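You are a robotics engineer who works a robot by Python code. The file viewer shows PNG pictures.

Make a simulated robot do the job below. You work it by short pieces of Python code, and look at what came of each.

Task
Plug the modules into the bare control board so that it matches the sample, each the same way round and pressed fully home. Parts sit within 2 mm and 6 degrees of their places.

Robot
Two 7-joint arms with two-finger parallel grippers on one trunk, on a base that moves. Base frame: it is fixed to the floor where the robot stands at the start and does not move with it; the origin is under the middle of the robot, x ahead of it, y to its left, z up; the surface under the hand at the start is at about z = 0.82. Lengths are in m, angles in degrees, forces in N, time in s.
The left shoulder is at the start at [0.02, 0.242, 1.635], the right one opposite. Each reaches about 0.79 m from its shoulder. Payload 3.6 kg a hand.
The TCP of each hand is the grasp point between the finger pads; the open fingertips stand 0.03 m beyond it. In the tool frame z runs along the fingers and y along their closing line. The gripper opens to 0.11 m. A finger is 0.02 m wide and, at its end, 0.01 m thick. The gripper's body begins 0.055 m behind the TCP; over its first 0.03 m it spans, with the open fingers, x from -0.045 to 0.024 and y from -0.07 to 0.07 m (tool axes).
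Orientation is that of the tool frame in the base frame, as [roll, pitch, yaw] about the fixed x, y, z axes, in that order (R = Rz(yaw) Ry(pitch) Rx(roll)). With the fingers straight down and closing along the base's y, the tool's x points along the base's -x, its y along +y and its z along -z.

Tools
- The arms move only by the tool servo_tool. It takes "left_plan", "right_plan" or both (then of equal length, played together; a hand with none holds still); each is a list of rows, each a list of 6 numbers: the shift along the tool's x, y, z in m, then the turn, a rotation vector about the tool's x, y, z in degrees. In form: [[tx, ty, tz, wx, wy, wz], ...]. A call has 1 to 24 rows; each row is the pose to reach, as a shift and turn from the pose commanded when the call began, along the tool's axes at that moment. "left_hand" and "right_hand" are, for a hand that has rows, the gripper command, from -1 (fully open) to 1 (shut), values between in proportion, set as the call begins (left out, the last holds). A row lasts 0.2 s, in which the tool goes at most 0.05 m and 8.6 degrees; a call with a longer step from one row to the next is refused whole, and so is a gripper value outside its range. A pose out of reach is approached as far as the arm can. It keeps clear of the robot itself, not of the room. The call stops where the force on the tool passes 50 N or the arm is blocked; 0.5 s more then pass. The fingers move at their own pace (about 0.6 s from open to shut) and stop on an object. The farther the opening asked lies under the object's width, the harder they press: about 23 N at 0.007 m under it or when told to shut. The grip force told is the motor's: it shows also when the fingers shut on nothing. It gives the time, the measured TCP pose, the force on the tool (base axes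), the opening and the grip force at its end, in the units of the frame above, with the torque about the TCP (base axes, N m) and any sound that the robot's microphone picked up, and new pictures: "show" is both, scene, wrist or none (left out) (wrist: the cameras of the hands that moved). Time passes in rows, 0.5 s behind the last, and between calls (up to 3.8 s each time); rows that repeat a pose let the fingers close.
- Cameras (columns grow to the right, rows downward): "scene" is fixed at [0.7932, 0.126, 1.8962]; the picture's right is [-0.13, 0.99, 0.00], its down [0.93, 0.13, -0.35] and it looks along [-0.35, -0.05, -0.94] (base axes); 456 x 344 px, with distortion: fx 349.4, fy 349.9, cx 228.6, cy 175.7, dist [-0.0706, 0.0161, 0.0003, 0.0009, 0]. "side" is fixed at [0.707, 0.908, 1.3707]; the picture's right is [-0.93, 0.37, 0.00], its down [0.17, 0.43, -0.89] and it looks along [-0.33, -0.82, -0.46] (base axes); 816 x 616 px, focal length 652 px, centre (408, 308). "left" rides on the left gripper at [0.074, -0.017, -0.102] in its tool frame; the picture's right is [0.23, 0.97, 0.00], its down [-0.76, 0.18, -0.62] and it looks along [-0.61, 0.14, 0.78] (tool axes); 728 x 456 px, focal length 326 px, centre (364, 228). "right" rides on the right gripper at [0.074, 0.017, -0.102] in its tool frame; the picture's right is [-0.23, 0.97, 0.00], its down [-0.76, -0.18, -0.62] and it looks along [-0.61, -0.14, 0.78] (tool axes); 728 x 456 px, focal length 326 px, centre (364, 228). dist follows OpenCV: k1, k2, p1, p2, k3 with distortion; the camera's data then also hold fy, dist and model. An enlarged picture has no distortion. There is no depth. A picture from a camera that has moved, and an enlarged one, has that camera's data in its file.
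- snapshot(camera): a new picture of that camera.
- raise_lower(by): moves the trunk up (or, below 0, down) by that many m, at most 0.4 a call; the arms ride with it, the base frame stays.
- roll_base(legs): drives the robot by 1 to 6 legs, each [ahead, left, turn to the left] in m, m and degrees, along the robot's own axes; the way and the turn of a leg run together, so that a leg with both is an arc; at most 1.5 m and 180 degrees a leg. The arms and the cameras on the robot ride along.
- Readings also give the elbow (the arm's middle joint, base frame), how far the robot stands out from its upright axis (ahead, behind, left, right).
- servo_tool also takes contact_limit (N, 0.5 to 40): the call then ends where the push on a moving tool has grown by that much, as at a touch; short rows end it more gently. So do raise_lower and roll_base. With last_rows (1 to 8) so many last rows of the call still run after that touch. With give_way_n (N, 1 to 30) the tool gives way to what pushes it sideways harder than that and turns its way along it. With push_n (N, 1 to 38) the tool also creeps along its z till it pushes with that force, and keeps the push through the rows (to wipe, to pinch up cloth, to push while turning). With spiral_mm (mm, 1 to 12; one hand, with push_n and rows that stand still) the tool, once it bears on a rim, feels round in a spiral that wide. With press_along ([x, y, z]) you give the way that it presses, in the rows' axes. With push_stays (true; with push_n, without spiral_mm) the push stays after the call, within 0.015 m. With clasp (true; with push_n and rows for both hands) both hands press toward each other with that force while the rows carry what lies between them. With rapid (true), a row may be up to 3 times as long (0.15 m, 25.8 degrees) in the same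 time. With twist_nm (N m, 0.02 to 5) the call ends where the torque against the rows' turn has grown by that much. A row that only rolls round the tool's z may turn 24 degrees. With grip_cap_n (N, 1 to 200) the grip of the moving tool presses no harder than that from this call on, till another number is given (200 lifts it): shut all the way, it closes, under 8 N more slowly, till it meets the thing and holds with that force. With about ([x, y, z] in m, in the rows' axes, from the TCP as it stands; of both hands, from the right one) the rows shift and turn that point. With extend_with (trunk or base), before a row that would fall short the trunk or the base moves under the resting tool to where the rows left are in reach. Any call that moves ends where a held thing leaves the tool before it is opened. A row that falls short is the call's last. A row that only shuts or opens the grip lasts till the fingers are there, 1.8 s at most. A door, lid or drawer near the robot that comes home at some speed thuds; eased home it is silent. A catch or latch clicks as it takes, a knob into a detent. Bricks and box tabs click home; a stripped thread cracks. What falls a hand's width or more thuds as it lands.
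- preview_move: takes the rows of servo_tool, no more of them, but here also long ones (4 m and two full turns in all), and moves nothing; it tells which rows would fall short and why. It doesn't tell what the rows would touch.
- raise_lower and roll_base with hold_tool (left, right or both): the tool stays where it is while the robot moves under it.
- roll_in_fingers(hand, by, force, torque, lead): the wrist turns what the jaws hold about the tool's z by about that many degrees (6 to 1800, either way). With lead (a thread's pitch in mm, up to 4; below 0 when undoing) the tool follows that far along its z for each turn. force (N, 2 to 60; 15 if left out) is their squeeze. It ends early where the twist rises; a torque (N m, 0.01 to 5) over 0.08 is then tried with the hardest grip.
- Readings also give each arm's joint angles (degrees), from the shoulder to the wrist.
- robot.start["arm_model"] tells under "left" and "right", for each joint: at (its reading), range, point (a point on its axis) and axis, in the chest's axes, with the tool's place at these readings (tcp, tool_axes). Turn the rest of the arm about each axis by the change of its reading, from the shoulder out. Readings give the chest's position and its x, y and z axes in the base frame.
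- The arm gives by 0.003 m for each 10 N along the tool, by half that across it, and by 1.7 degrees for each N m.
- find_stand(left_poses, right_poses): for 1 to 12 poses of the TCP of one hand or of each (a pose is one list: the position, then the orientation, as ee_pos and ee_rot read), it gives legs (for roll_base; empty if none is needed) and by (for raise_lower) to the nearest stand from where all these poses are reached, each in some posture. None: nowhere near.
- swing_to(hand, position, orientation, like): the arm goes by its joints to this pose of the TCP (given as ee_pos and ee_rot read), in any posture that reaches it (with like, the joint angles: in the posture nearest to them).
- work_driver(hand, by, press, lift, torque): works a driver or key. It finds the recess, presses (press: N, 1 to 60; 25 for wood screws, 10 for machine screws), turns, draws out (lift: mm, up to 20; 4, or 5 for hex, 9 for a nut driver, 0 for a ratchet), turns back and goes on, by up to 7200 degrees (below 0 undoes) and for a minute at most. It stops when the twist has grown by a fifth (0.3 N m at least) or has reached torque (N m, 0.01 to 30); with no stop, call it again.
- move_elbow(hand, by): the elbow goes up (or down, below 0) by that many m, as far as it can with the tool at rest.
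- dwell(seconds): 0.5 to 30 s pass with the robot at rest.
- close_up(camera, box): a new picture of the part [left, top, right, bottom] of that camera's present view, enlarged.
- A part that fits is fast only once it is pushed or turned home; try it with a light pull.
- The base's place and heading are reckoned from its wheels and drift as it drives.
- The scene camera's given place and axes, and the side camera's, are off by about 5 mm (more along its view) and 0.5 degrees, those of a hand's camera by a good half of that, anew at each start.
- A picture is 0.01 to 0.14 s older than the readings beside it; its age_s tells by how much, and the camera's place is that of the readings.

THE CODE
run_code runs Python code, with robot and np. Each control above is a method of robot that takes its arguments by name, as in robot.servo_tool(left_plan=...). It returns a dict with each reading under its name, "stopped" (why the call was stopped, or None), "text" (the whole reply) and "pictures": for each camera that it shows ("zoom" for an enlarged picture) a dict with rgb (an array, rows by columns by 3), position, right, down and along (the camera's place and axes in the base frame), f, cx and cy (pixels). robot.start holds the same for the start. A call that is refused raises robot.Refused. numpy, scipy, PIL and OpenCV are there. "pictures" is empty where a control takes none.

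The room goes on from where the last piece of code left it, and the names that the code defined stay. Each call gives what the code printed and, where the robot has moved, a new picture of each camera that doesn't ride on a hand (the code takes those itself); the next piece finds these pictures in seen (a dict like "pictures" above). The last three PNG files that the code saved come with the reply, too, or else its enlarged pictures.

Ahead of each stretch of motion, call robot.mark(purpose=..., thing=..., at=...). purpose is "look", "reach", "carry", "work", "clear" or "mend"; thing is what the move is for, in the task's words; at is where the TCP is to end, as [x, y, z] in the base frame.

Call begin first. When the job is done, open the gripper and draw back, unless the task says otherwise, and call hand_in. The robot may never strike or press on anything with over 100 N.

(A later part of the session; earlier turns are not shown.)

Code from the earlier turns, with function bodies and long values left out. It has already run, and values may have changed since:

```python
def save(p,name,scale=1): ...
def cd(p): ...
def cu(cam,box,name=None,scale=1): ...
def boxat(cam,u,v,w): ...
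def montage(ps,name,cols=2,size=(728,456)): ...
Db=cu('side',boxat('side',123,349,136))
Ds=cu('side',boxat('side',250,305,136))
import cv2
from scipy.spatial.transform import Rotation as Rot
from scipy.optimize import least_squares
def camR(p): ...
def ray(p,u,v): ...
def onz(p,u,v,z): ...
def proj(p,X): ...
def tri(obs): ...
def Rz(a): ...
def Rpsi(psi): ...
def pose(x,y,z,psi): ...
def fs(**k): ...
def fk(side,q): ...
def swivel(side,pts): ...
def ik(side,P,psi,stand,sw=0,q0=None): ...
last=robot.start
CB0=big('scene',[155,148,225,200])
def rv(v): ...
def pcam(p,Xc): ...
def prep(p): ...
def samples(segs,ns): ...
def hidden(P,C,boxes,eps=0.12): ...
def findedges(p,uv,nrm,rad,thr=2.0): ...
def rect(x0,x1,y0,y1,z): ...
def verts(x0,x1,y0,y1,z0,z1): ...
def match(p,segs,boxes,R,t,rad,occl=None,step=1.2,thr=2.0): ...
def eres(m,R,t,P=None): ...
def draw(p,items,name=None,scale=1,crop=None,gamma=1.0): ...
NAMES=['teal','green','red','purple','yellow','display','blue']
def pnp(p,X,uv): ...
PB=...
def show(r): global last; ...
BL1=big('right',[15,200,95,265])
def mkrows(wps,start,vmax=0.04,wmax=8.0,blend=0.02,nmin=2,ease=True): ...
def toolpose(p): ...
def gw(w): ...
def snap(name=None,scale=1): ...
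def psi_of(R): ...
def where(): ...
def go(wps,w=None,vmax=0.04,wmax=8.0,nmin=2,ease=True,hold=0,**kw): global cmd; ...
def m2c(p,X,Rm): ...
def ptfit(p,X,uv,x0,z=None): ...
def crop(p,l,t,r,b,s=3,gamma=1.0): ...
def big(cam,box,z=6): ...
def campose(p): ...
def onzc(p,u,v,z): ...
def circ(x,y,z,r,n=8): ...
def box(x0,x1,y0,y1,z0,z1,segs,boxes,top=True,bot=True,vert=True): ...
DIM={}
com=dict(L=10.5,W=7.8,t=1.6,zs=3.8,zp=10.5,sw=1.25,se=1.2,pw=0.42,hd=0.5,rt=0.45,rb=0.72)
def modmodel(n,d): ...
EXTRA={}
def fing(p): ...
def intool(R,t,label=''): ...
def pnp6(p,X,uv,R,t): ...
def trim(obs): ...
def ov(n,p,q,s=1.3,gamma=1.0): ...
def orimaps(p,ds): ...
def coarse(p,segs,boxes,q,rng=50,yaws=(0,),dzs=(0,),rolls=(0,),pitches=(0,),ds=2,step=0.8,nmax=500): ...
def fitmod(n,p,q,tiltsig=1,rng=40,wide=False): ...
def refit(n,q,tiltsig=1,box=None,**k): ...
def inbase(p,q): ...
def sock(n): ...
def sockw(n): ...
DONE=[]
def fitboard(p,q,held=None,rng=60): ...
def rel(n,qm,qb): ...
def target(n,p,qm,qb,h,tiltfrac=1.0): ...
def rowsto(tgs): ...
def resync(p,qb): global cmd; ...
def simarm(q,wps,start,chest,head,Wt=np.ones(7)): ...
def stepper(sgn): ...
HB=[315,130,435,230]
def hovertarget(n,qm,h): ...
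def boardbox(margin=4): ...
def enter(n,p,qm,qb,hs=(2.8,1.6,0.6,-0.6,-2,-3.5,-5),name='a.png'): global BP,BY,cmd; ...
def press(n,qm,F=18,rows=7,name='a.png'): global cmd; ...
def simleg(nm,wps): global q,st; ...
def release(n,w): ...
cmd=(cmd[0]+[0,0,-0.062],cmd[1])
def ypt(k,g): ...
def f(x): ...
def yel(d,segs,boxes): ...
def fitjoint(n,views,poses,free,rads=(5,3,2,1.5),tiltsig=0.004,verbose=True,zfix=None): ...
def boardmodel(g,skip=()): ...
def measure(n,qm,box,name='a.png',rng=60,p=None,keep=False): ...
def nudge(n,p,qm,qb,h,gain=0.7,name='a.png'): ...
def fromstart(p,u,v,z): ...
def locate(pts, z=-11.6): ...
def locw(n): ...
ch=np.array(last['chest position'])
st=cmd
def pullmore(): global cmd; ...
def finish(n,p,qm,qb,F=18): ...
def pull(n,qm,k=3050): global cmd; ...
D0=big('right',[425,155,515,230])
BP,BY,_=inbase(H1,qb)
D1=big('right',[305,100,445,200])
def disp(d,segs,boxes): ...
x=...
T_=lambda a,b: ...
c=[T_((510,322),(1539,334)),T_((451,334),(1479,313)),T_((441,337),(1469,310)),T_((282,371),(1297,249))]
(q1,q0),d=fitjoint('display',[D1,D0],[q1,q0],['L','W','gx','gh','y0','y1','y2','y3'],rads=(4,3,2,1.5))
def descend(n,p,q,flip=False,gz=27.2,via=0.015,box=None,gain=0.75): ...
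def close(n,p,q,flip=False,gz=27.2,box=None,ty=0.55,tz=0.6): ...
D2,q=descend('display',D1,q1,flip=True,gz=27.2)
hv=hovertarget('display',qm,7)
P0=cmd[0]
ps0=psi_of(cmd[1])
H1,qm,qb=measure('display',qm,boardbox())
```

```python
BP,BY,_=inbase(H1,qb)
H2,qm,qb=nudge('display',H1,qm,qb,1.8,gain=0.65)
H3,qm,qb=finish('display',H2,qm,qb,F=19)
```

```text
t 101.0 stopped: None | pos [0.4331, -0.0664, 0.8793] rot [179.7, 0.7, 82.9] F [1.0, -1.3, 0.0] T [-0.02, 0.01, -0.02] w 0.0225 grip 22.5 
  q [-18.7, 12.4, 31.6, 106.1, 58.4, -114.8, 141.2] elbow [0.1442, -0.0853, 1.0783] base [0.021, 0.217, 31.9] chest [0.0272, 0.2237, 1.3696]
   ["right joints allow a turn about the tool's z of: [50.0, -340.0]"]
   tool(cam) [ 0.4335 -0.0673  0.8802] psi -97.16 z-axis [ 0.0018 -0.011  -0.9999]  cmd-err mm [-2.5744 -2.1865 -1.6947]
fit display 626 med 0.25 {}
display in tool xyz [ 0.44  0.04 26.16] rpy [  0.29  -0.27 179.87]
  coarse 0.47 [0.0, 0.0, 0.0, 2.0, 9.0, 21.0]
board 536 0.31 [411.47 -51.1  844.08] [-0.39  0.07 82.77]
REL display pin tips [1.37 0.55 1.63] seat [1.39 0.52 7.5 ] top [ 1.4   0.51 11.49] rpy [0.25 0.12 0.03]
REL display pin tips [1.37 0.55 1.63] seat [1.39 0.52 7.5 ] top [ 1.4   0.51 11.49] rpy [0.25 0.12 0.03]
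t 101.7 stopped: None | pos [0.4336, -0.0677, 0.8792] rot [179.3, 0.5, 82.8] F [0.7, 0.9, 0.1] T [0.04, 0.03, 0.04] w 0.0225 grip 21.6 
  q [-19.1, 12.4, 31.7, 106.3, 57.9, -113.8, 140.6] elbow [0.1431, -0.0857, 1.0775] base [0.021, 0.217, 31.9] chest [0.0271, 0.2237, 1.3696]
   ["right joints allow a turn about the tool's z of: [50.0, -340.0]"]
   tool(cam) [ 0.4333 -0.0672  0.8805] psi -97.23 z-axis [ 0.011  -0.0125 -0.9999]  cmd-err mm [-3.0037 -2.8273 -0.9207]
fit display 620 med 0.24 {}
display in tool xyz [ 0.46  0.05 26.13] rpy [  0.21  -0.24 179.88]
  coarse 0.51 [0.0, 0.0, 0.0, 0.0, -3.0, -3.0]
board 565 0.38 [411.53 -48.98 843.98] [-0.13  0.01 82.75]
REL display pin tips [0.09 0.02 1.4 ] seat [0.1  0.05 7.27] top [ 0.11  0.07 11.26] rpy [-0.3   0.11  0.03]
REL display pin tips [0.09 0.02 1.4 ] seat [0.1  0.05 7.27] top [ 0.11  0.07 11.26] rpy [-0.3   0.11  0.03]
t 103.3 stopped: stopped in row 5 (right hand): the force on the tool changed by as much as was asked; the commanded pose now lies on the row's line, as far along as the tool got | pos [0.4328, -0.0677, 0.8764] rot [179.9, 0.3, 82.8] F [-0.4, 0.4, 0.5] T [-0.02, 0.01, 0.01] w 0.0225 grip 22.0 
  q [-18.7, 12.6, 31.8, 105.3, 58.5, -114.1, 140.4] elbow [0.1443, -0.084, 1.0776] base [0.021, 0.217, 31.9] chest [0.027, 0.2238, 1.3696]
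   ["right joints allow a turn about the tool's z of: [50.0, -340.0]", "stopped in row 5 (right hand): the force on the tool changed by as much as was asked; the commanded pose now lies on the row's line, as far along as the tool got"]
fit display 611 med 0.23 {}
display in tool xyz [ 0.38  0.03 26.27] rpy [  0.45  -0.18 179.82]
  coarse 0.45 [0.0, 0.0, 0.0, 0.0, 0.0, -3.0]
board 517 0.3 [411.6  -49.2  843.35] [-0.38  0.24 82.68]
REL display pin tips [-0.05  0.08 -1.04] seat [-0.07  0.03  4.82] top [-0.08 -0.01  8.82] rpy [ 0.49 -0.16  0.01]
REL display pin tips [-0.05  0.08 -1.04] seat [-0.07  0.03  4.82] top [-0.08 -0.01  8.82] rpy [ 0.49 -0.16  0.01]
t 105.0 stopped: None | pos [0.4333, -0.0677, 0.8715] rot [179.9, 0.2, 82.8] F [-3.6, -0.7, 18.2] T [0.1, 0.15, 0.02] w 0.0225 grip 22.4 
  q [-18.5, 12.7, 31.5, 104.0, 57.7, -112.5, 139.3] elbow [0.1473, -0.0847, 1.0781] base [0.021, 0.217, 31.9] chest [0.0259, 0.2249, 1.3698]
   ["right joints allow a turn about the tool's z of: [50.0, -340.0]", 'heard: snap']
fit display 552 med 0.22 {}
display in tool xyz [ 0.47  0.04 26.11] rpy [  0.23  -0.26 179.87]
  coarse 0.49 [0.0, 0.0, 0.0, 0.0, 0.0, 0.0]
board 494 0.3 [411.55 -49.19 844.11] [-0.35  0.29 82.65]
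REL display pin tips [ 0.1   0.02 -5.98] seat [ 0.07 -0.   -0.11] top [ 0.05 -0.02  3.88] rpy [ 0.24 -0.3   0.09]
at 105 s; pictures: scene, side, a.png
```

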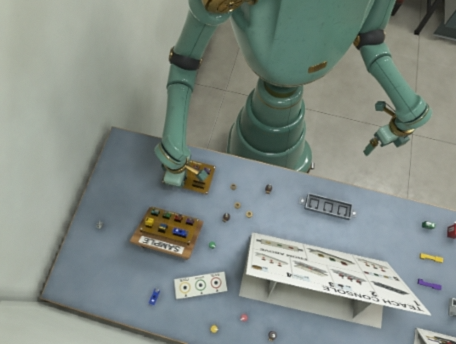

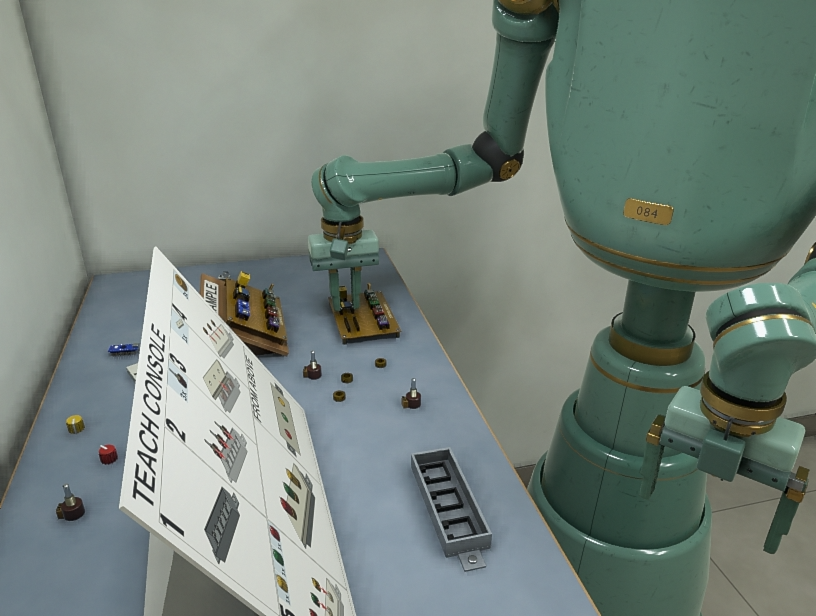

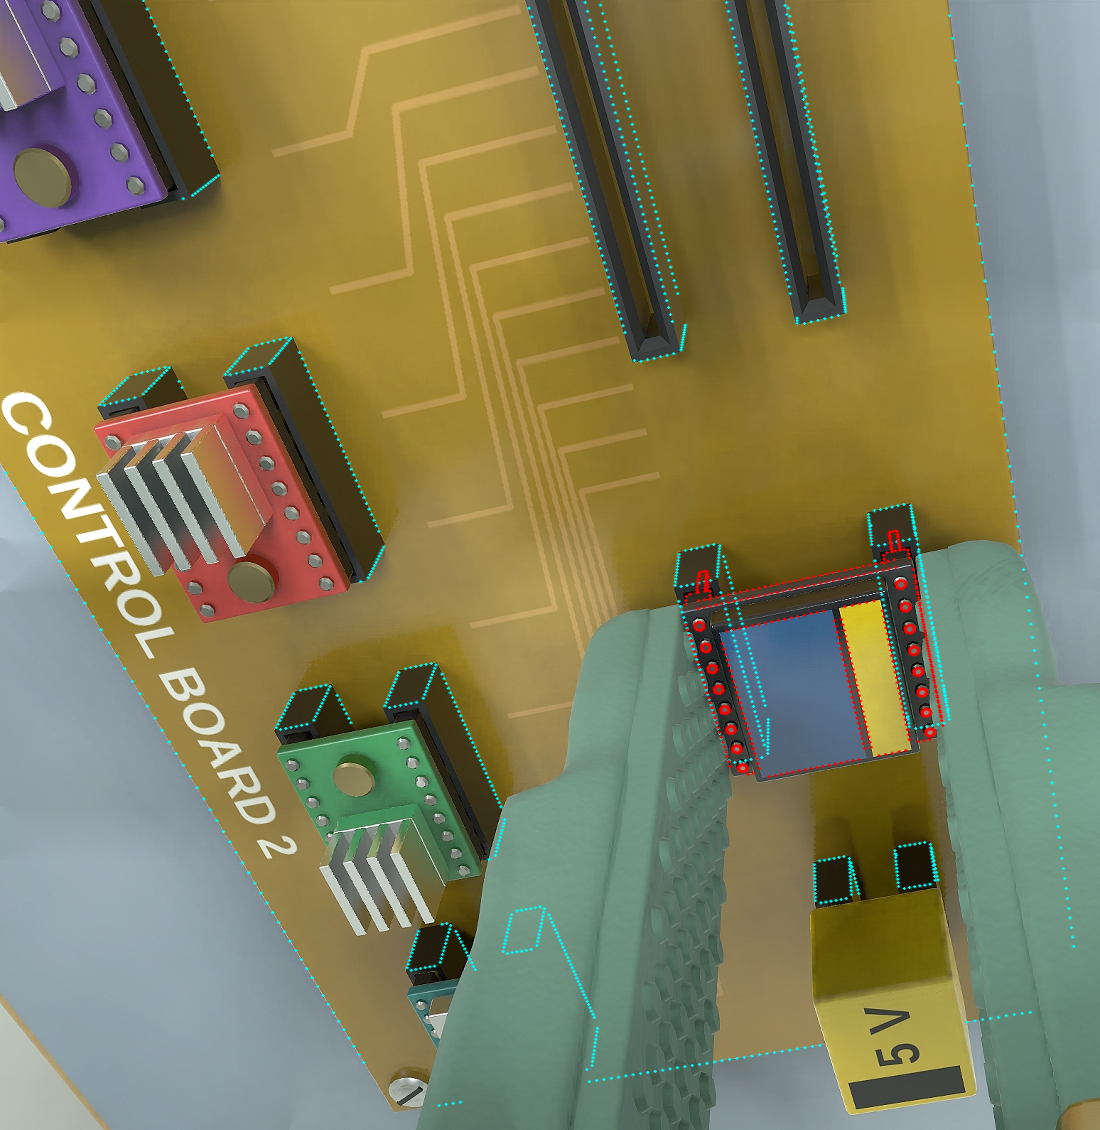

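```python
ok=pull('display',qm); print('holds',ok)
def seats(p,qb,names,tiltsig=0.01,name=None,scale=1,quiet=True):
    items=[]
    for n in names:
        q=(qb[0],qb[1]+qb[0]@(sock(n)+[0,0,3.5])); x=np.zeros(3); d=dict(DIM[n],C=-q[0].T@q[1]); sg,bx=modmodel(n,d)
        # height only (place along the slots as in the socket), then free
        for rad in(5,3,2,1.5):
            m=match(p,sg,bx,*q,rad,fing(p),step=0.5)
            if len(m['P'])<20: break
            s=least_squares(lambda x:eres(m,q[0],q[1]+q[0]@[x[0],x[1],x[2]]).tolist()+[x[0]/0.15*0.4]*30+[x[1]/0.08*0.4]*30,x,loss='soft_l1',f_scale=0.5); dz=s.x[2]; q=(q[0],q[1]+q[0]@[0,0,dz]); x=np.array([s.x[0],s.x[1],0])
        else:
            print(n,(qb[0].T@(q[1]-qb[1])-sock(n)+x).round(2),len(m['P']),np.median(np.abs(s.fun)).round(2)); items.append((sg,bx,*q,(255,0,0)))
    if name: draw(p,items,name,scale)
seats(H3,qb,['purple','red','green','display'])
# the sample, from the side camera
Xs=[(-78,-50,-8),(78,-50,-8),(78,50,-8),(-73,45,-6.5)]
R=camR(Ds).T@Rot.from_euler('y',-25,degrees=True).as_matrix()@Rz(82.6); t=camR(Ds).T@(np.array([0.58,-0.08,0.88])-Ds['position'])*1000
qS=pnp6(Ds,Xs,[(266,143),(272,393),(633,519),(574,261)],R,t)
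D_=DONE; DONE=[n for n in NAMES if n!='blue']; qS=fitboard(Ds,qS,rng=9); DONE=D_
seats(Ds,qS,[n for n in NAMES if n!='blue'],name='a.png',scale=2)
```

```text
t 105.7 stopped: None | pos [0.4333, -0.0677, 0.8715] rot [-180.0, 0.2, 82.8] F [-0.7, 0.1, 0.9] T [0.04, 0.08, 0.0] w 0.0225 grip 22.5 
  q [-18.6, 12.5, 31.6, 104.4, 57.8, -112.8, 139.5] elbow [0.1446, -0.0852, 1.0791] base [0.021, 0.217, 31.9] chest [0.0272, 0.2247, 1.3699]
   ["right joints allow a turn about the tool's z of: [50.0, -340.0]"]
fit display 558 med 0.24 {}
display in tool xyz [ 0.47  0.05 26.11] rpy [  0.21  -0.26 179.88]
  coarse 0.47 [0.0, 0.0, 0.0, 0.0, 0.0, 0.0]
board 494 0.28 [411.58 -49.2  843.86] [-0.41  0.3  82.65]
REL display pin tips [ 0.1   0.02 -5.96] seat [ 0.07 -0.   -0.1 ] top [ 0.05 -0.02  3.9 ] rpy [ 0.28 -0.31  0.1 ]
t 106.0 stopped: None | pos [0.4333, -0.0677, 0.8715] rot [-180.0, 0.2, 82.8] F [0.1, -0.7, -5.6] T [0.03, -0.01, 0.0] w 0.0225 grip 22.0 
  q [-18.6, 12.5, 31.6, 104.4, 57.8, -112.8, 139.6] elbow [0.1446, -0.0852, 1.0791] base [0.021, 0.217, 31.9] chest [0.0276, 0.2245, 1.3699]
   ["right joints allow a turn about the tool's z of: [50.0, -340.0]"]
holds True
purple [0.01 0.02 3.65] 200 0.32
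red [0.02 0.02 3.56] 451 0.43
green [ 0.   -0.03  3.73] 520 0.34
display [ 0.01 -0.02  3.86] 506 0.2
  coarse 0.34 [0.0, 0.0, 0.0, -2.0, 0.0, 0.0]
board 815 0.22 [579.91 -73.55 878.48] [-30.03   0.    82.54]
teal [0.01 0.01 3.78] 603 0.38
green [0.04 0.05 3.83] 814 0.34
red [0.05 0.05 3.8 ] 675 0.4
purple [0.05 0.05 3.72] 633 0.43
yellow [0.01 0.01 4.05] 411 0.3
display [0.02 0.02 3.97] 721 0.38
at 106 s; pictures: scene, side, a.png
```

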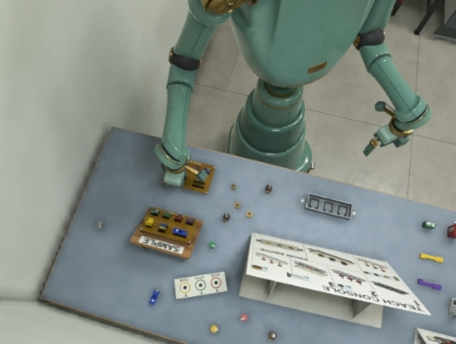

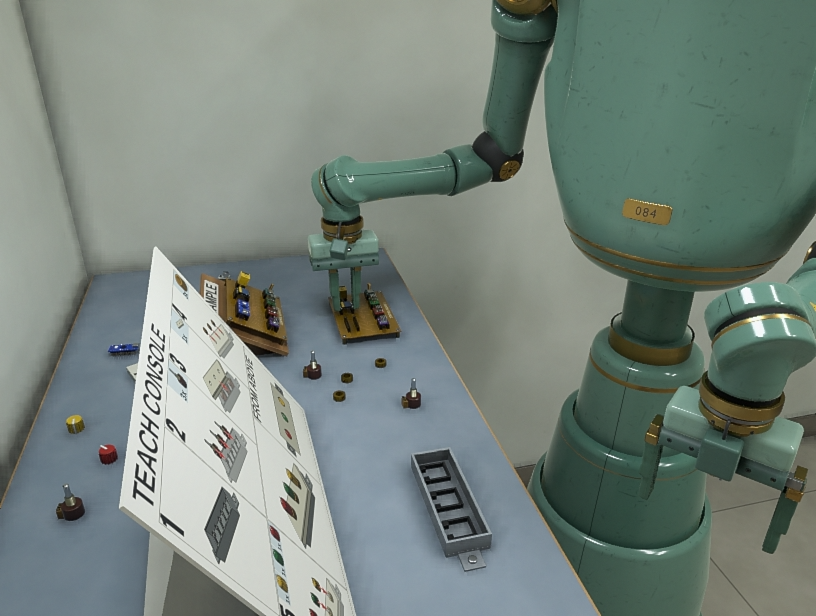

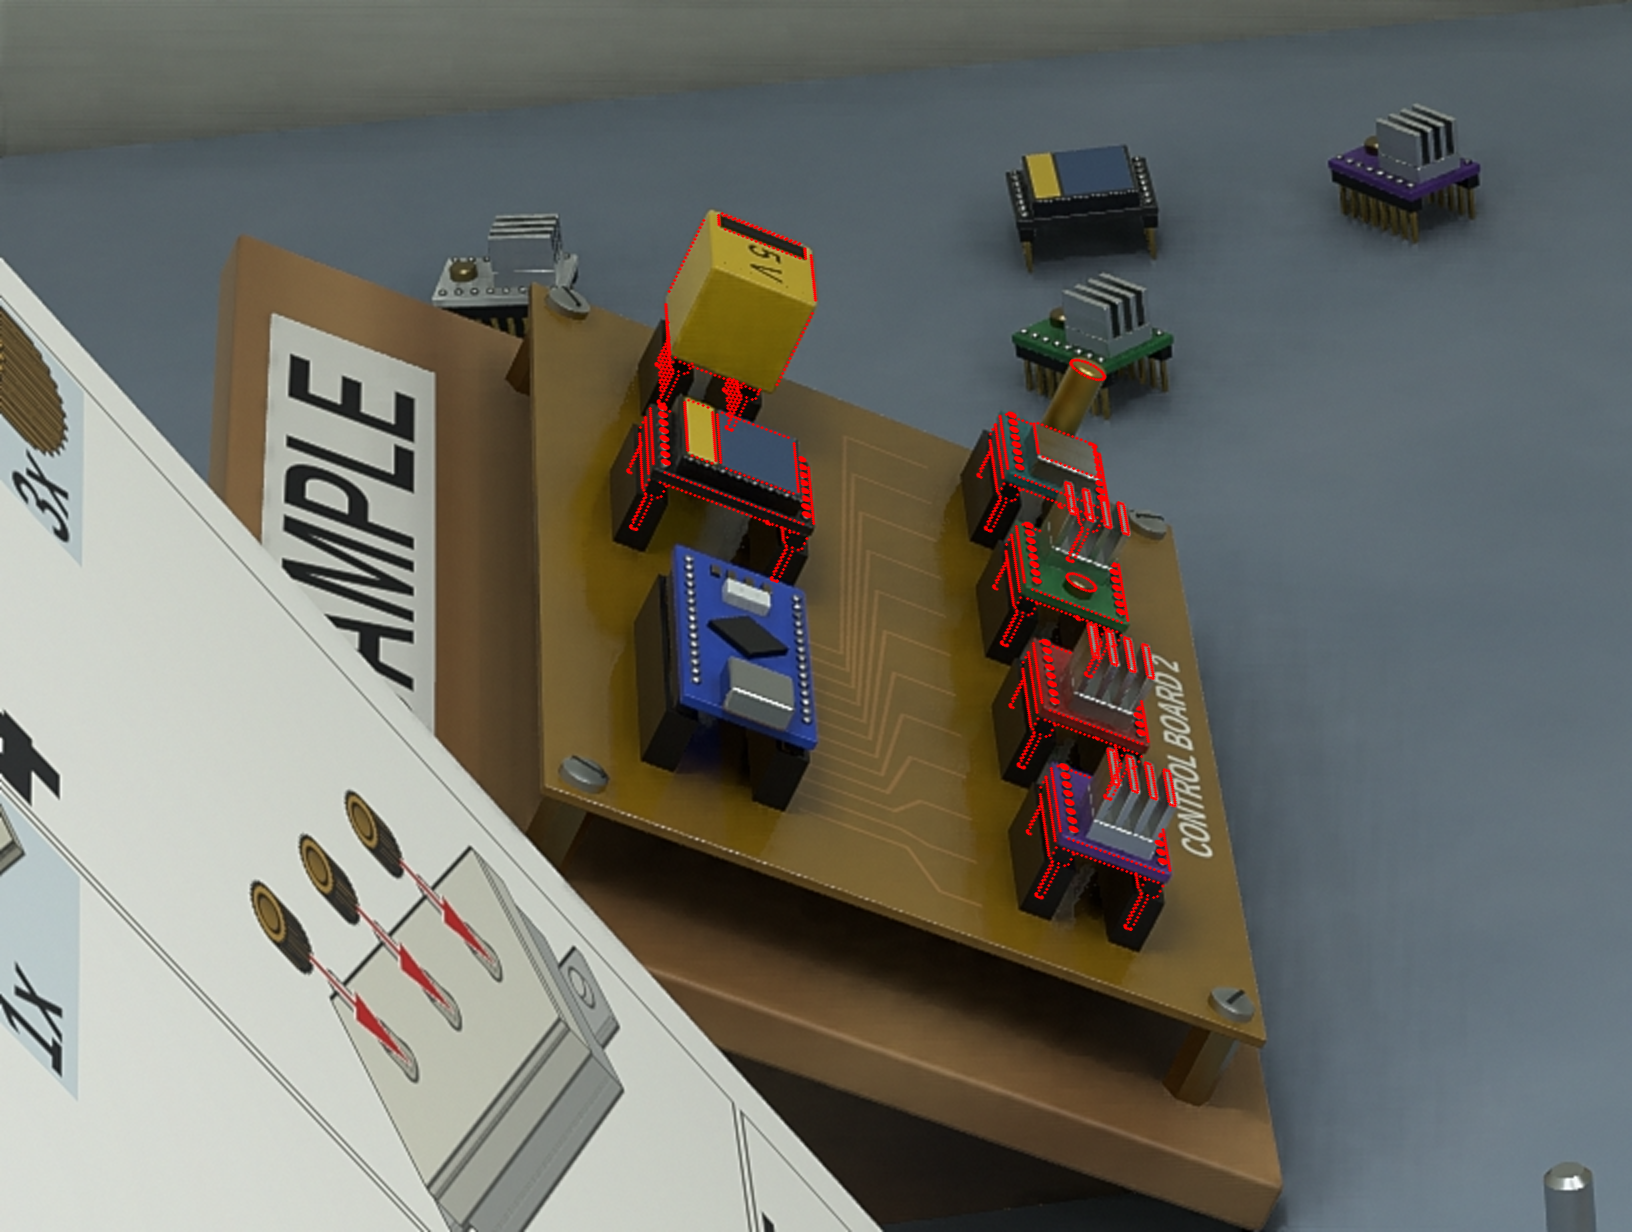

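```python
Cb=cu('scene',boxat('scene',155,297,76))
montage([cv2.resize(Cb['rgb'],None,fx=2,fy=2,interpolation=cv2.INTER_CUBIC),crop(Db,300,240,530,380,4),crop(BL1,120,60,350,300,3)],'a.png',size=(920,720))
R=camR(CB0).T@Rz(82.6); t=camR(CB0).T@(np.array([0.415,-0.053,0.843])-CB0['position'])*1000
D_=DONE; DONE=[]; qC=fitboard(CB0,(R,t),rng=30); DONE=D_
def viab(p,q,u,v,z):
    R,t=q; o=-R.T@t; d=R.T@np.array([(u-p['cx'])/p['f'],(v-p['cy'])/p['f'],1]); return BP+Rz(BY)@(o+d*(z-o[2])/d[2])
a,b,c=[viab(Db,PB[1],u-816,v-616,-11.6) for u,v in[(1133,939),(1314,925),(1147,903)]]; print(a,b,c,(b+c)/2,np.degrees(np.arctan2(*(b-a)[[1,0]])),np.linalg.norm(b-a),np.linalg.norm(c-a))
```

```text
coarse 0.47 [0.0, 0.0, 0.0, -2.0, -6.0, -6.0]
board 1714 0.26 [409.12 -58.03 834.62] [ 1.33  0.65 83.  ]
[823.6101 -80.5713 832.3108] [779.2353 -70.6731 832.3108] [820.3058 -98.9927 832.3108] [799.7706 -84.8329 832.3108] 167.4254979254812 45.46535584928349 18.71537617454908
at 106 s; pictures: a.png
```

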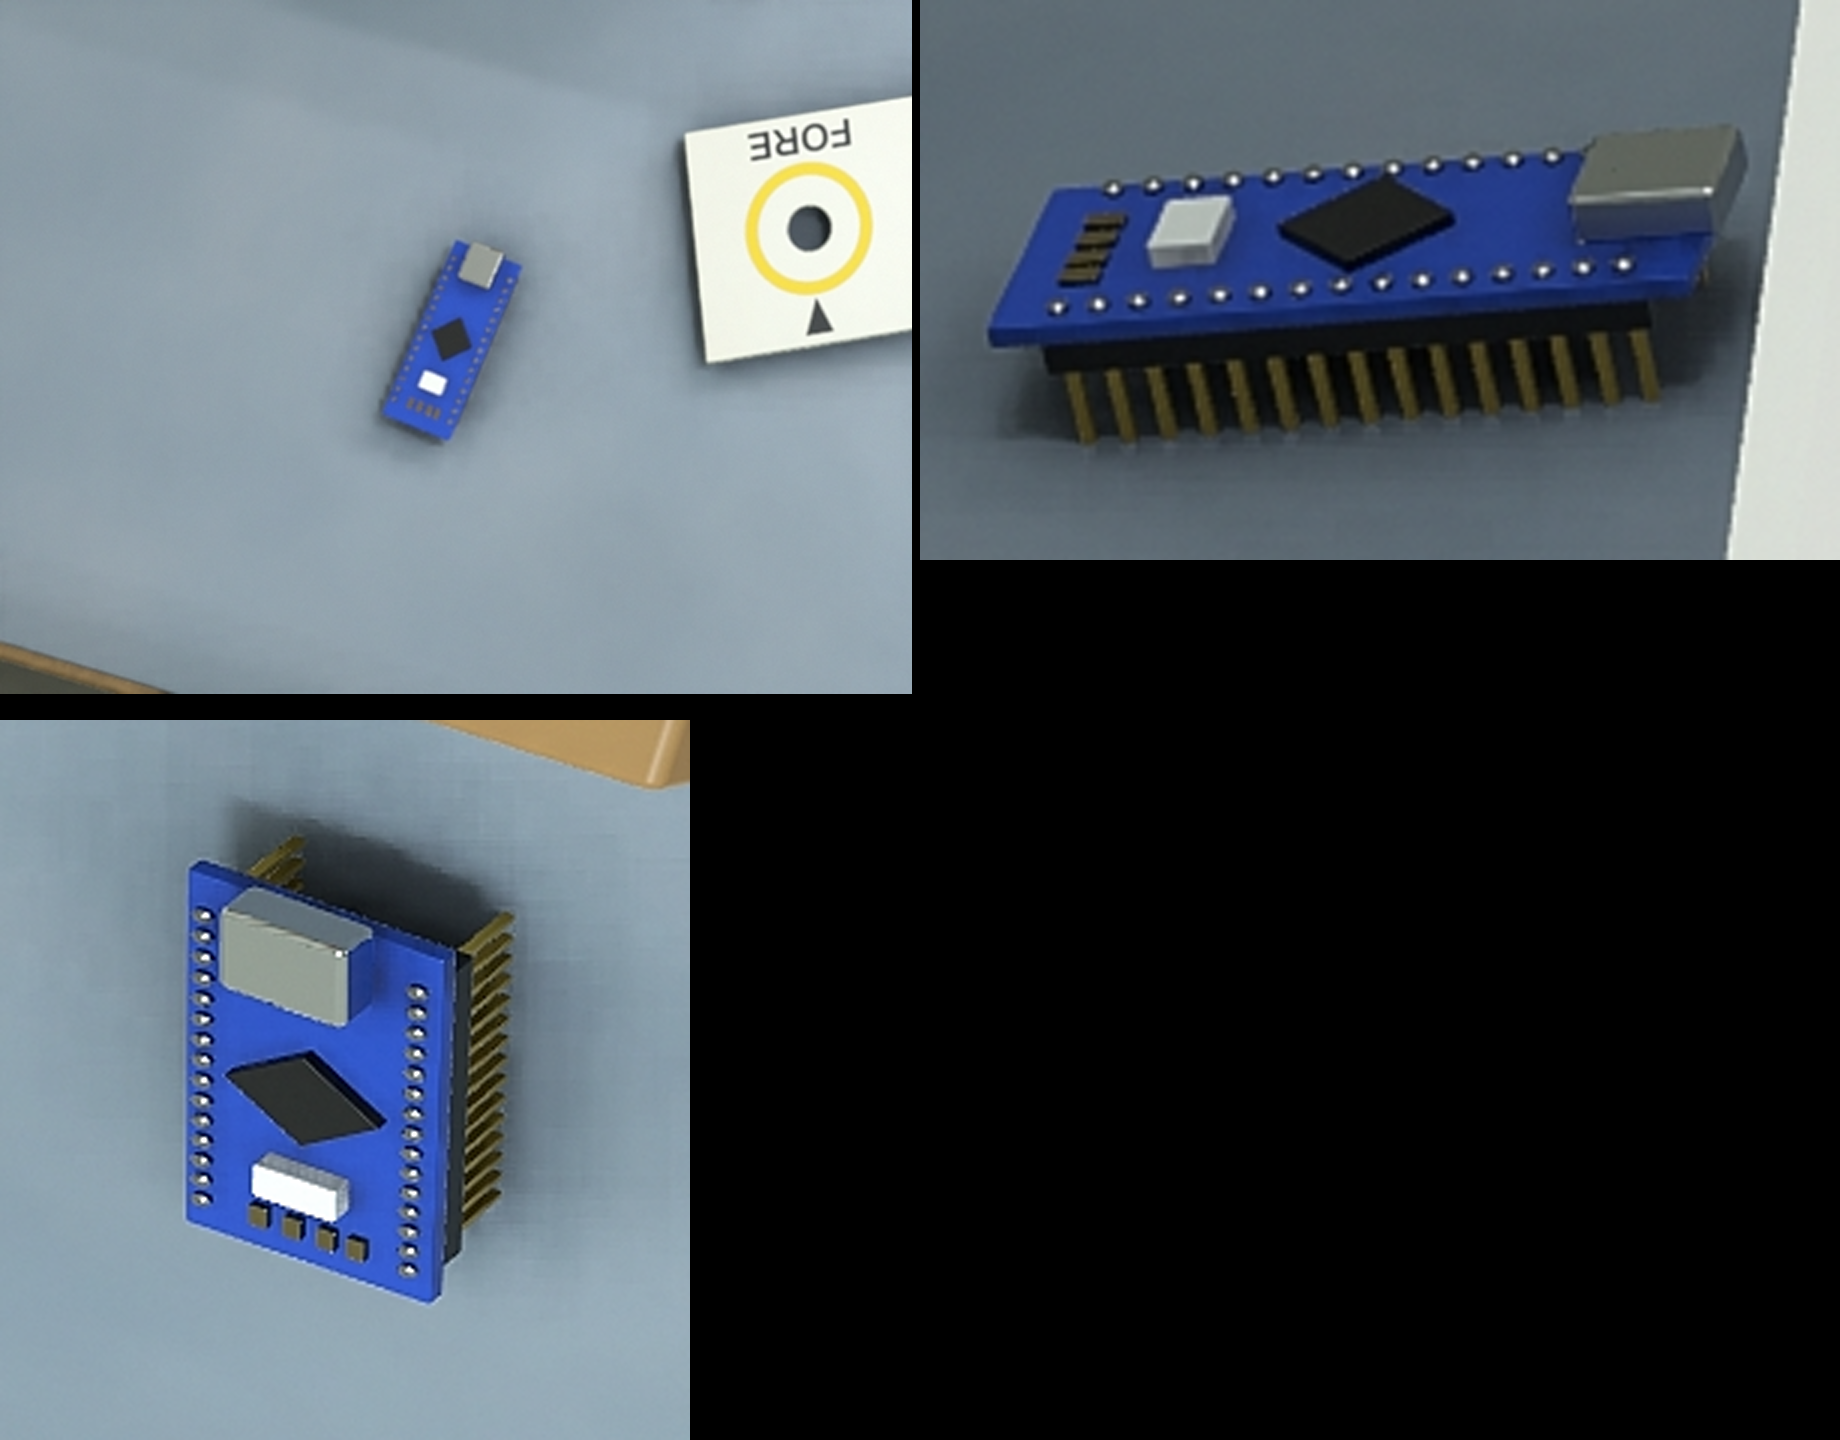

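```python
print(viab(Cb,qC,451/2,340/2,-11.6))
XB=np.array([0.7985,-0.085,0.832]); PSB=-12.5
b0=np.array([0.021,0.217,0]); h0=31.9; b1=np.array([0.078,0.128,0]); h1=42.0
def pre(P): return b0+Rz(h0-h1)@(np.array(P)-b1)
Ppre=pre([XB[0],XB[1],1.0]); print(Ppre)
def simleg(nm,wps,hd):
    global q,st
    o=simarm(q,wps,st,ch,hd); q=o[-1,:7]; st=(np.array(wps[-1][0]),Rpsi(wps[-1][1])); print(nm,o[-1],'min elbow y,z',o[:,8].min(),o[:,9].min(),'rows',len(o),'J6',o[:,5].min())
ch=np.array(last['chest position']); q=last['right_joint angles']; st=cmd
simleg('out',[(cmd[0]+[0,0,0.04],-97),(cmd[0]+[0.05,-0.01,0.11],-80),(Ppre,PSB-(h1-h0))],31.7)
ch=b1+Rz(h1-h0)@(ch-b0)-[0,0,0.115]; st=(np.array([XB[0],XB[1],0.885]),Rpsi(PSB))
simleg('grasp',[((XB[0],XB[1],0.858),PSB)],41.8); pts=fk('right',q)[2]; print('dist',np.linalg.norm(pts[5]-pts[1]))
ch[2]+=0.115; st=(st[0]+[0,0,0.115],st[1])
simleg('back',[((0.52,-0.03,0.97),-85),((0.441,-0.012,0.92),-97),((0.441,-0.012,0.873),-97)],41.8); print(fk('right',q)[2][3])
th=np.radians(h1-h0); d=Rz(-h0-(h1-h0)/2)@(b1-b0)*(th/2)/np.sin(th/2); print('leg',d)
Lp=b1+Rz(h1-h0)@(np.array(last['left_ee_pos'])-b0); print('left hand',last['left_ee_pos'],Lp,'edge x',0.306+0.13*Lp[1])
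```

```text
[802.3605 -88.0206 832.3108]
[ 0.693  -0.1191  1.    ]
out [  31.      44.      12.      48.      67.    -115.      57.       0.405   -0.088    1.198] min elbow y,z -0.116 1.078 rows 12 J6 -142.0
grasp [  32.      44.      10.      42.      63.    -107.      52.       0.511   -0.098    1.083] min elbow y,z -0.103 1.082 rows 3 J6 -113.0
dist 0.5811474517352172
back [ -29.       2.      20.     118.      47.    -112.     158.       0.177   -0.13     1.084] min elbow y,z -0.137 1.072 rows 15 J6 -148.0
[-0.1074 -0.2626 -0.2855]
leg [-0.008  -0.1055  0.    ]
left hand [0.2415, 0.5623, 0.8973] [0.2345 0.5066 0.8973] edge x 0.3718602504492993
at 106 s; pictures: none, as the robot has not moved
```

```python
release('display',0.032)
robot.mark(purpose='reach',thing='blue module',at=[0.799,-0.086,0.859])
P0=cmd[0]
r=go([(P0+[0,0,0.04],-97),(P0+[0.05,-0.01,0.10],-82),(Ppre+[0.001,-0.001,0],PSB-(h1-h0))])
r=show(robot.roll_base(legs=[[-0.008,-0.1055,10.1]])); print(r['left_ee_pos'],r['stands out'])
P,R=toolpose(snap()); cmd=(P+[0.002,0.002,0.001],Rpsi(psi_of(R))); print(cmd[0],psi_of(R))
pb=dict(snap('a.png',1.5),cam='right',cmd=cmd)
```

```text
t 107.5 stopped: None | pos [0.4336, -0.0677, 0.8713] rot [-180.0, 0.2, 82.8] F [0.2, 0.4, -0.1] T [0.0, -0.01, 0.01] w 0.0324 grip 0.0 
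  q [-18.5, 12.5, 31.5, 104.2, 57.6, -112.7, 139.5] elbow [0.1446, -0.0852, 1.0791] base [0.021, 0.217, 31.9] chest [0.0271, 0.2247, 1.3701]
   ["right joints allow a turn about the tool's z of: [50.0, -340.0]"]
t 110.4 stopped: None | pos [0.6901, -0.1264, 0.9977] rot [-180.0, -0.2, 157.6] F [-0.7, 0.3, -0.1] T [0.0, 0.01, 0.01] w 0.0324 grip 0.0 
  q [32.0, 45.6, 10.8, 48.6, 68.8, -114.3, 57.1] elbow [0.4034, -0.0956, 1.1958] base [0.021, 0.217, 31.9] chest [0.0273, 0.2247, 1.3701]
   ["right joints allow a turn about the tool's z of: [120.0, -230.0]"]
   tool(cam) [ 0.691  -0.1257  0.9983] psi -22.47 z-axis [-0.0044  0.0002 -1.    ]  cmd-err mm [-2.9456 -5.6203 -1.6798]
t 112.3 stopped: None | pos [0.7984, -0.0909, 0.9982] rot [-179.9, -0.1, 167.5] F [-0.7, 0.2, -0.2] T [-0.01, -0.01, 0.01] w 0.0324 grip 0.1 
  q [31.9, 45.6, 10.8, 48.8, 68.8, -114.3, 57.2] elbow [0.5084, -0.1101, 1.1962] base [0.0759, 0.1285, 41.8] chest [0.0839, 0.1367, 1.3699]
[0.2355, 0.5079, 0.8959] [0.453, 0.323, 0.303, 0.7]
[ 0.8008 -0.0885  0.9992] -12.495366903526502
at 112 s; pictures: scene, side, a.png
```

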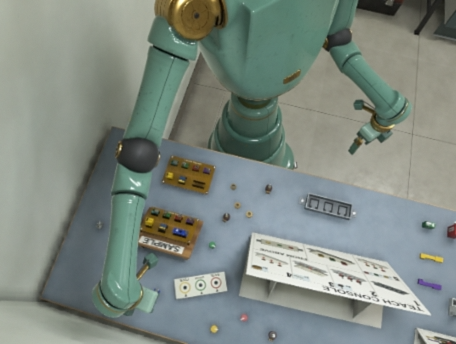

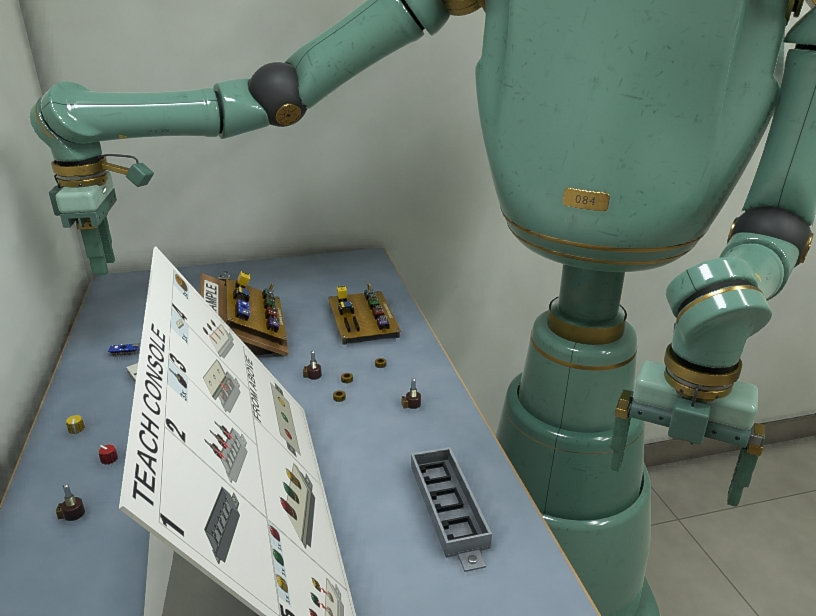

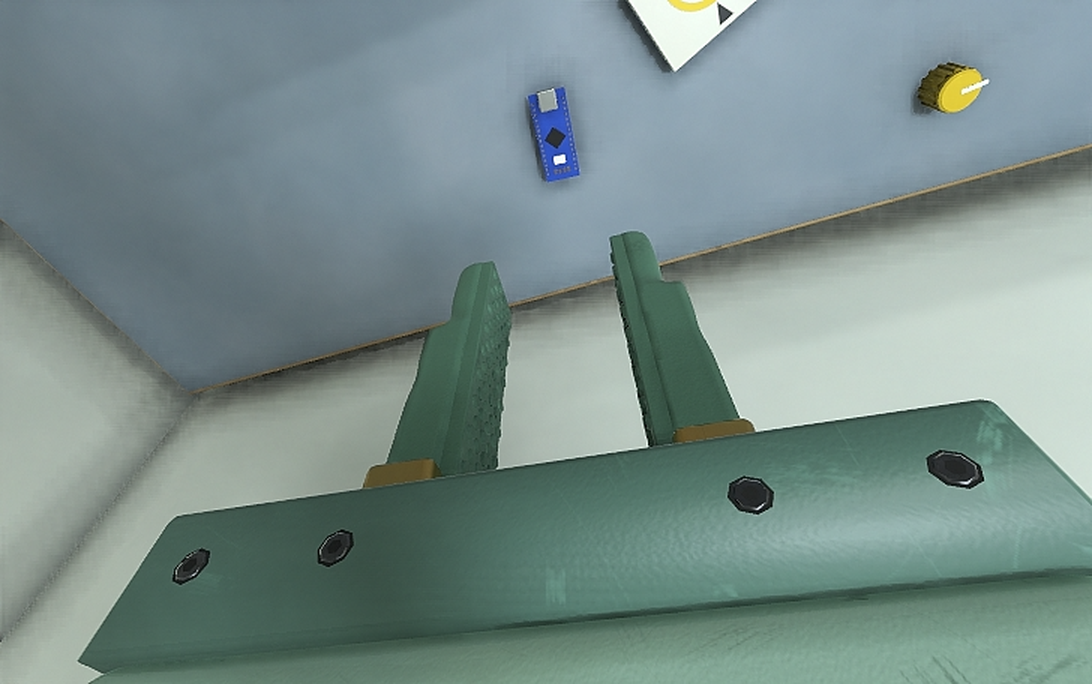

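```python
L0=big('right',[330,50,410,130]); print(onzc(pb,555/1.5,137/1.5,833))
r=show(robot.raise_lower(by=-0.115)); cmd=(cmd[0]+[0,0,-0.115],cmd[1]); where(); print(r['left_ee_pos'],r['left_contact_force'])
L1=big('right',[315,95,435,215])
montage([cv2.resize(p['rgb'],None,fx=s,fy=s,interpolation=cv2.INTER_CUBIC) for p,s in((L1,1.3),(L0,1.9))],'a.png',size=(936,936))
```

```text
[799.5257 -86.5003 833.    ]
t 114.3 stopped: None | pos [0.798, -0.0927, 0.8841] rot [180.0, -0.1, 167.4] F [-0.6, -0.3, 0.4] T [0.01, 0.02, 0.03] w 0.0324 grip 0.1 
  q [28.3, 45.4, 16.6, 56.4, 71.7, -118.7, 60.1] elbow [0.5094, -0.1147, 1.069] base [0.0758, 0.1286, 41.8] chest [0.1002, 0.1506, 1.2555]
   tool(cam) [ 0.798  -0.0923  0.8848] psi -12.55 z-axis [-0.0013  0.0006 -1.    ]  cmd-err mm [-2.7552 -3.8626  0.5465]
[0.2348, 0.5077, 0.783] [0.2, 0.3, 0.5]
at 114 s; pictures: scene, side, a.png
```

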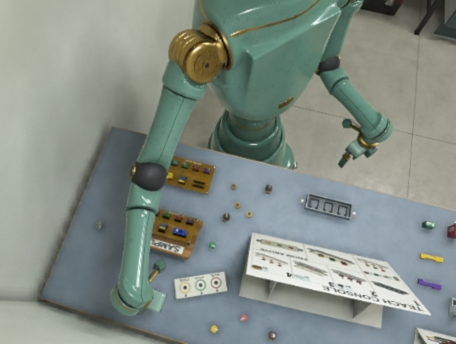

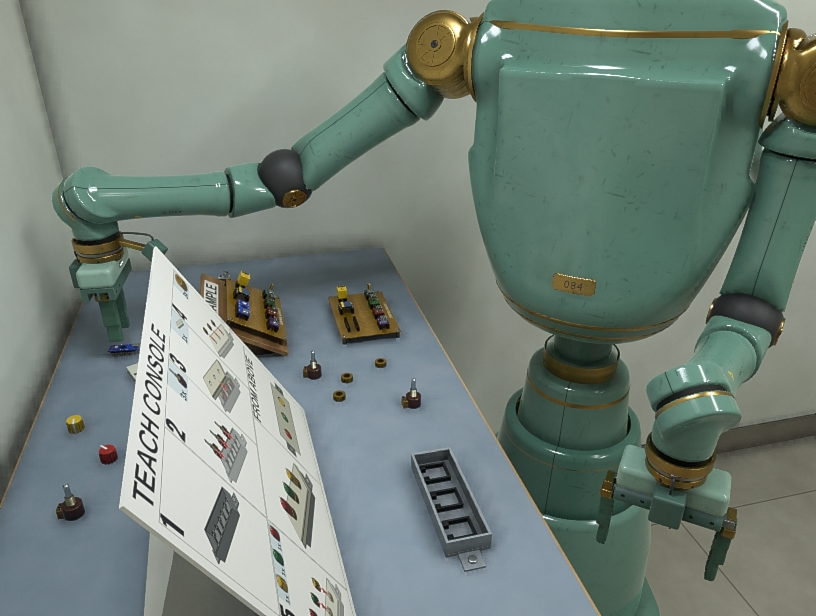

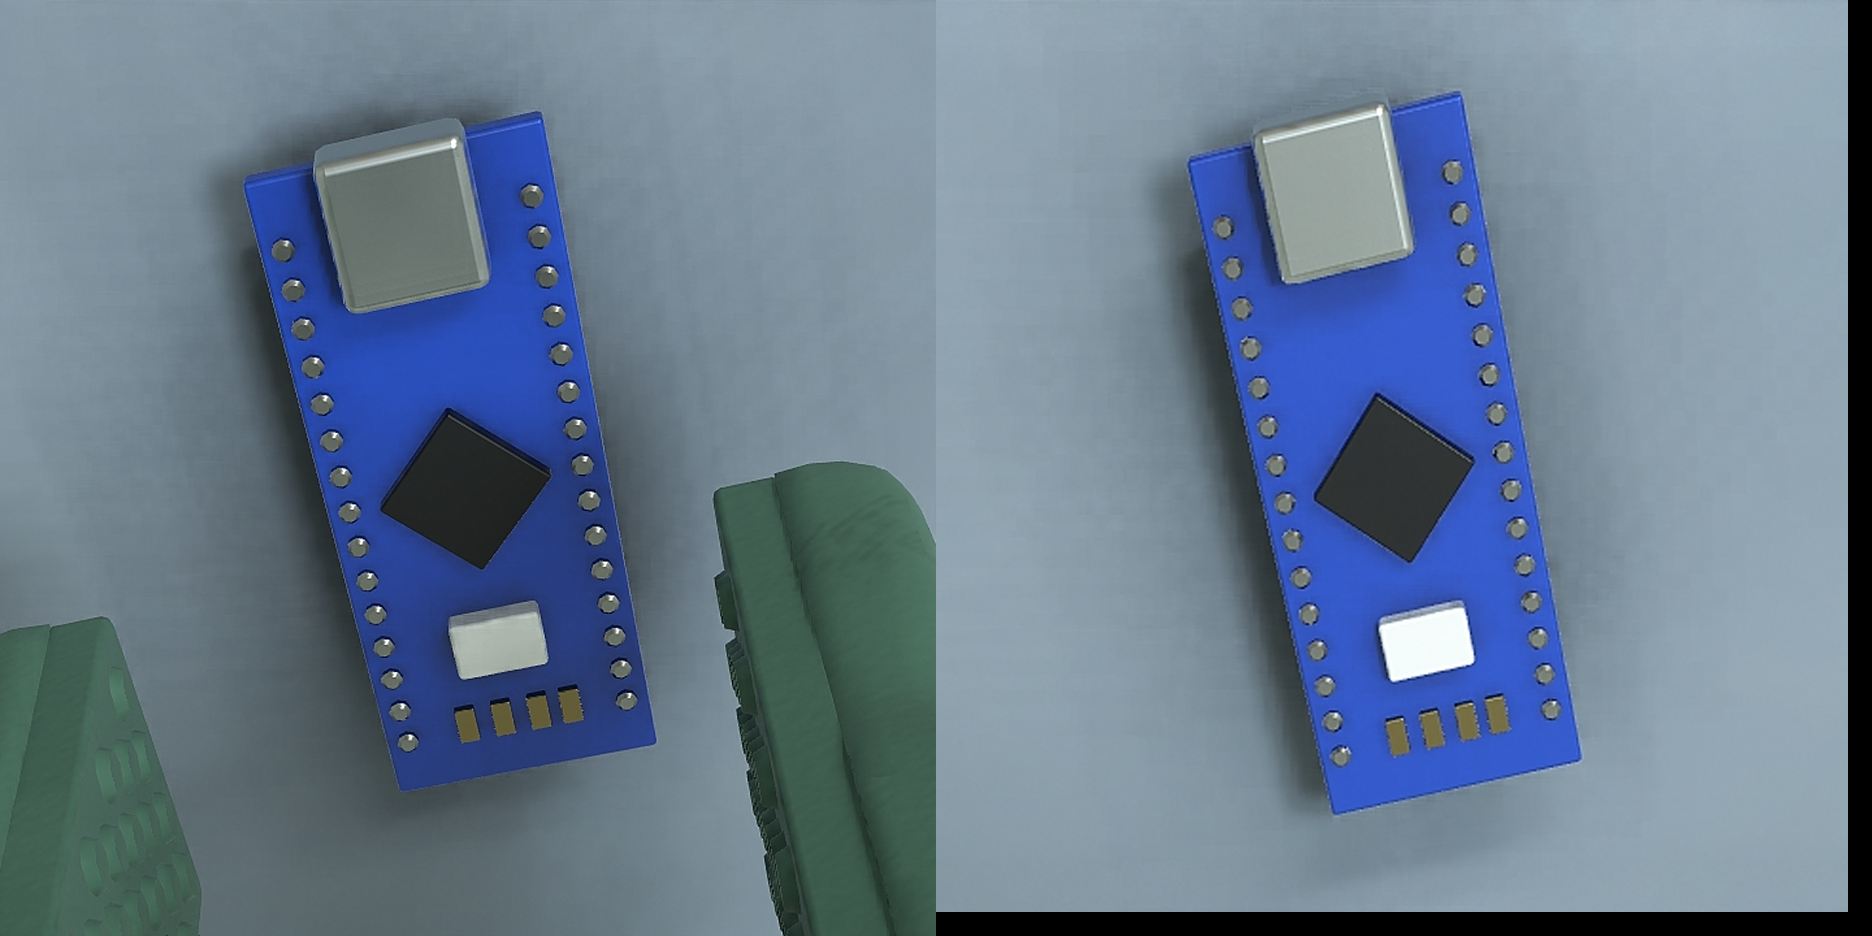

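```python
def blue(d,segs,boxes):
    c,r,h=d['kx'],d['kr'],d['kh']; P=[(c+r,0,h),(c,r,h),(c-r,0,h),(c,-r,h)]; segs+=list(zip(P,P[1:]+P[:1]))
    box(d['u0'],d['u1'],-d['uw'],d['uw'],0,d['uh'],segs,boxes,bot=False,vert=False); box(d['b0'],d['b1'],-d['bw'],d['bw'],0,d['bh'],segs,boxes,bot=False,vert=False)
EXTRA['blue']=blue
XQ=[(17.78,7.62,.87),(-17.78,7.62,.87),(17.78,-7.62,.87),(-17.78,-7.62,.87)]
def upr(p,X,uv,z=None):
    x=ptfit(p,X,uv,[800,-86,832,167],z); return m2c(p,[x[0],x[1],z or x[2]],Rz(x[3]))
q1=upr(L1,XQ,np.array([(283,251),(408,743),(532,196),(627,701)])/1.3)
q0=upr(L0,XQ,(np.array([(1223,228),(1341,757),(1452,172),(1551,710)])-[936,0])/1.9)
cB=lambda a:(np.array(a)-[0,720])/3+[120,60]; cD=lambda a:(np.array(a)-[920,0])/4+[300,240]
qB=upr(BL1,XQ,cB([(203,915),(201,1199),(416,993),(407,1271)]))
qD=upr(Db,[XQ[1],XQ[2],XQ[3],(10.16,7.62,.87)],cD([(1113,187),(1623,263),(1057,305),(1552,155)]),z=829)
T_=lambda a,b: trim([(L1,q1,np.array(a)/1.3),(BL1,qB,cB(b))])
k1,k2=T_((483,570),(301,1146)),T_((381,510),(226,1076)); u0,u1=T_((490,286),(345,1025)),T_((466,138),(348,955)); bb0,bb1=T_((549,664),(334,1222)),T_((541,611),(337,1192)); print(k1,k2,u0,u1,bb0,bb1)
DIM['blue']={k:DIM['teal'][k] for k in com}; DIM['blue'].update(L=22,W=9.1,kx=k2[0],kr=k2[1],kh=(k1[2]+k2[2])/2,u0=u0[0],u1=u1[0],uw=-u0[1],uh=u0[2],b0=bb0[0],b1=bb1[0],bw=-bb0[1],bh=bb0[2])
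ps,d=fitjoint('blue',[L1,L0,BL1,Db],[q1,q0,qB,qD],['L','W','kx','kr','kh','u0','u1','uw','uh','b0','b1','bw','bh'],rads=(4,3,2,1.5),tiltsig=[0.004,0.004,0.004,0.01]); DIM['blue']=d; q1=ps[0]; intool(*q1); print(inbase(L1,q1)[:2])
montage([ov('blue',L1,q1,1.3),ov('blue',BL1,ps[2],2)],'a.png',size=(960,936))
```

```text
ptfit [799.8507 -85.9587 830.2609 167.0355] max res 0.2
ptfit [800.1455 -86.6567 831.5342 167.074 ] max res 0.21
ptfit [797.6922 -86.7215 831.0574 167.1349] max res 0.39
ptfit [795.4262 -96.7339 838.8411 167.1167] max res 0.73
[-5.5493 -0.0353  1.5325] [0.0479 5.4725 1.5213] [13.9572 -4.2005  3.4108] [23.0598 -4.5426  3.7902] [-12.9731  -2.9958   2.2148] [-8.9126 -3.1891  2.2534]
fit blue 3970 med 0.32 {'L': 21.98, 'W': 9.1, 'kx': 0.13, 'kr': 5.63, 'kh': 1.4, 'u0': 14.21, 'u1': 23.17, 'uw': 4.41, 'uh': 3.79, 'b0': -12.86, 'b1': -8.86, 'bw': 3.03, 'bh': 2.1}
 in tool xyz [ 1.3   2.2  53.94] rpy [ -0.03   0.06 179.56]
(array([799.9672, -86.0204, 830.307 ]), 167.0679934486684)
at 114 s; pictures: a.png
```

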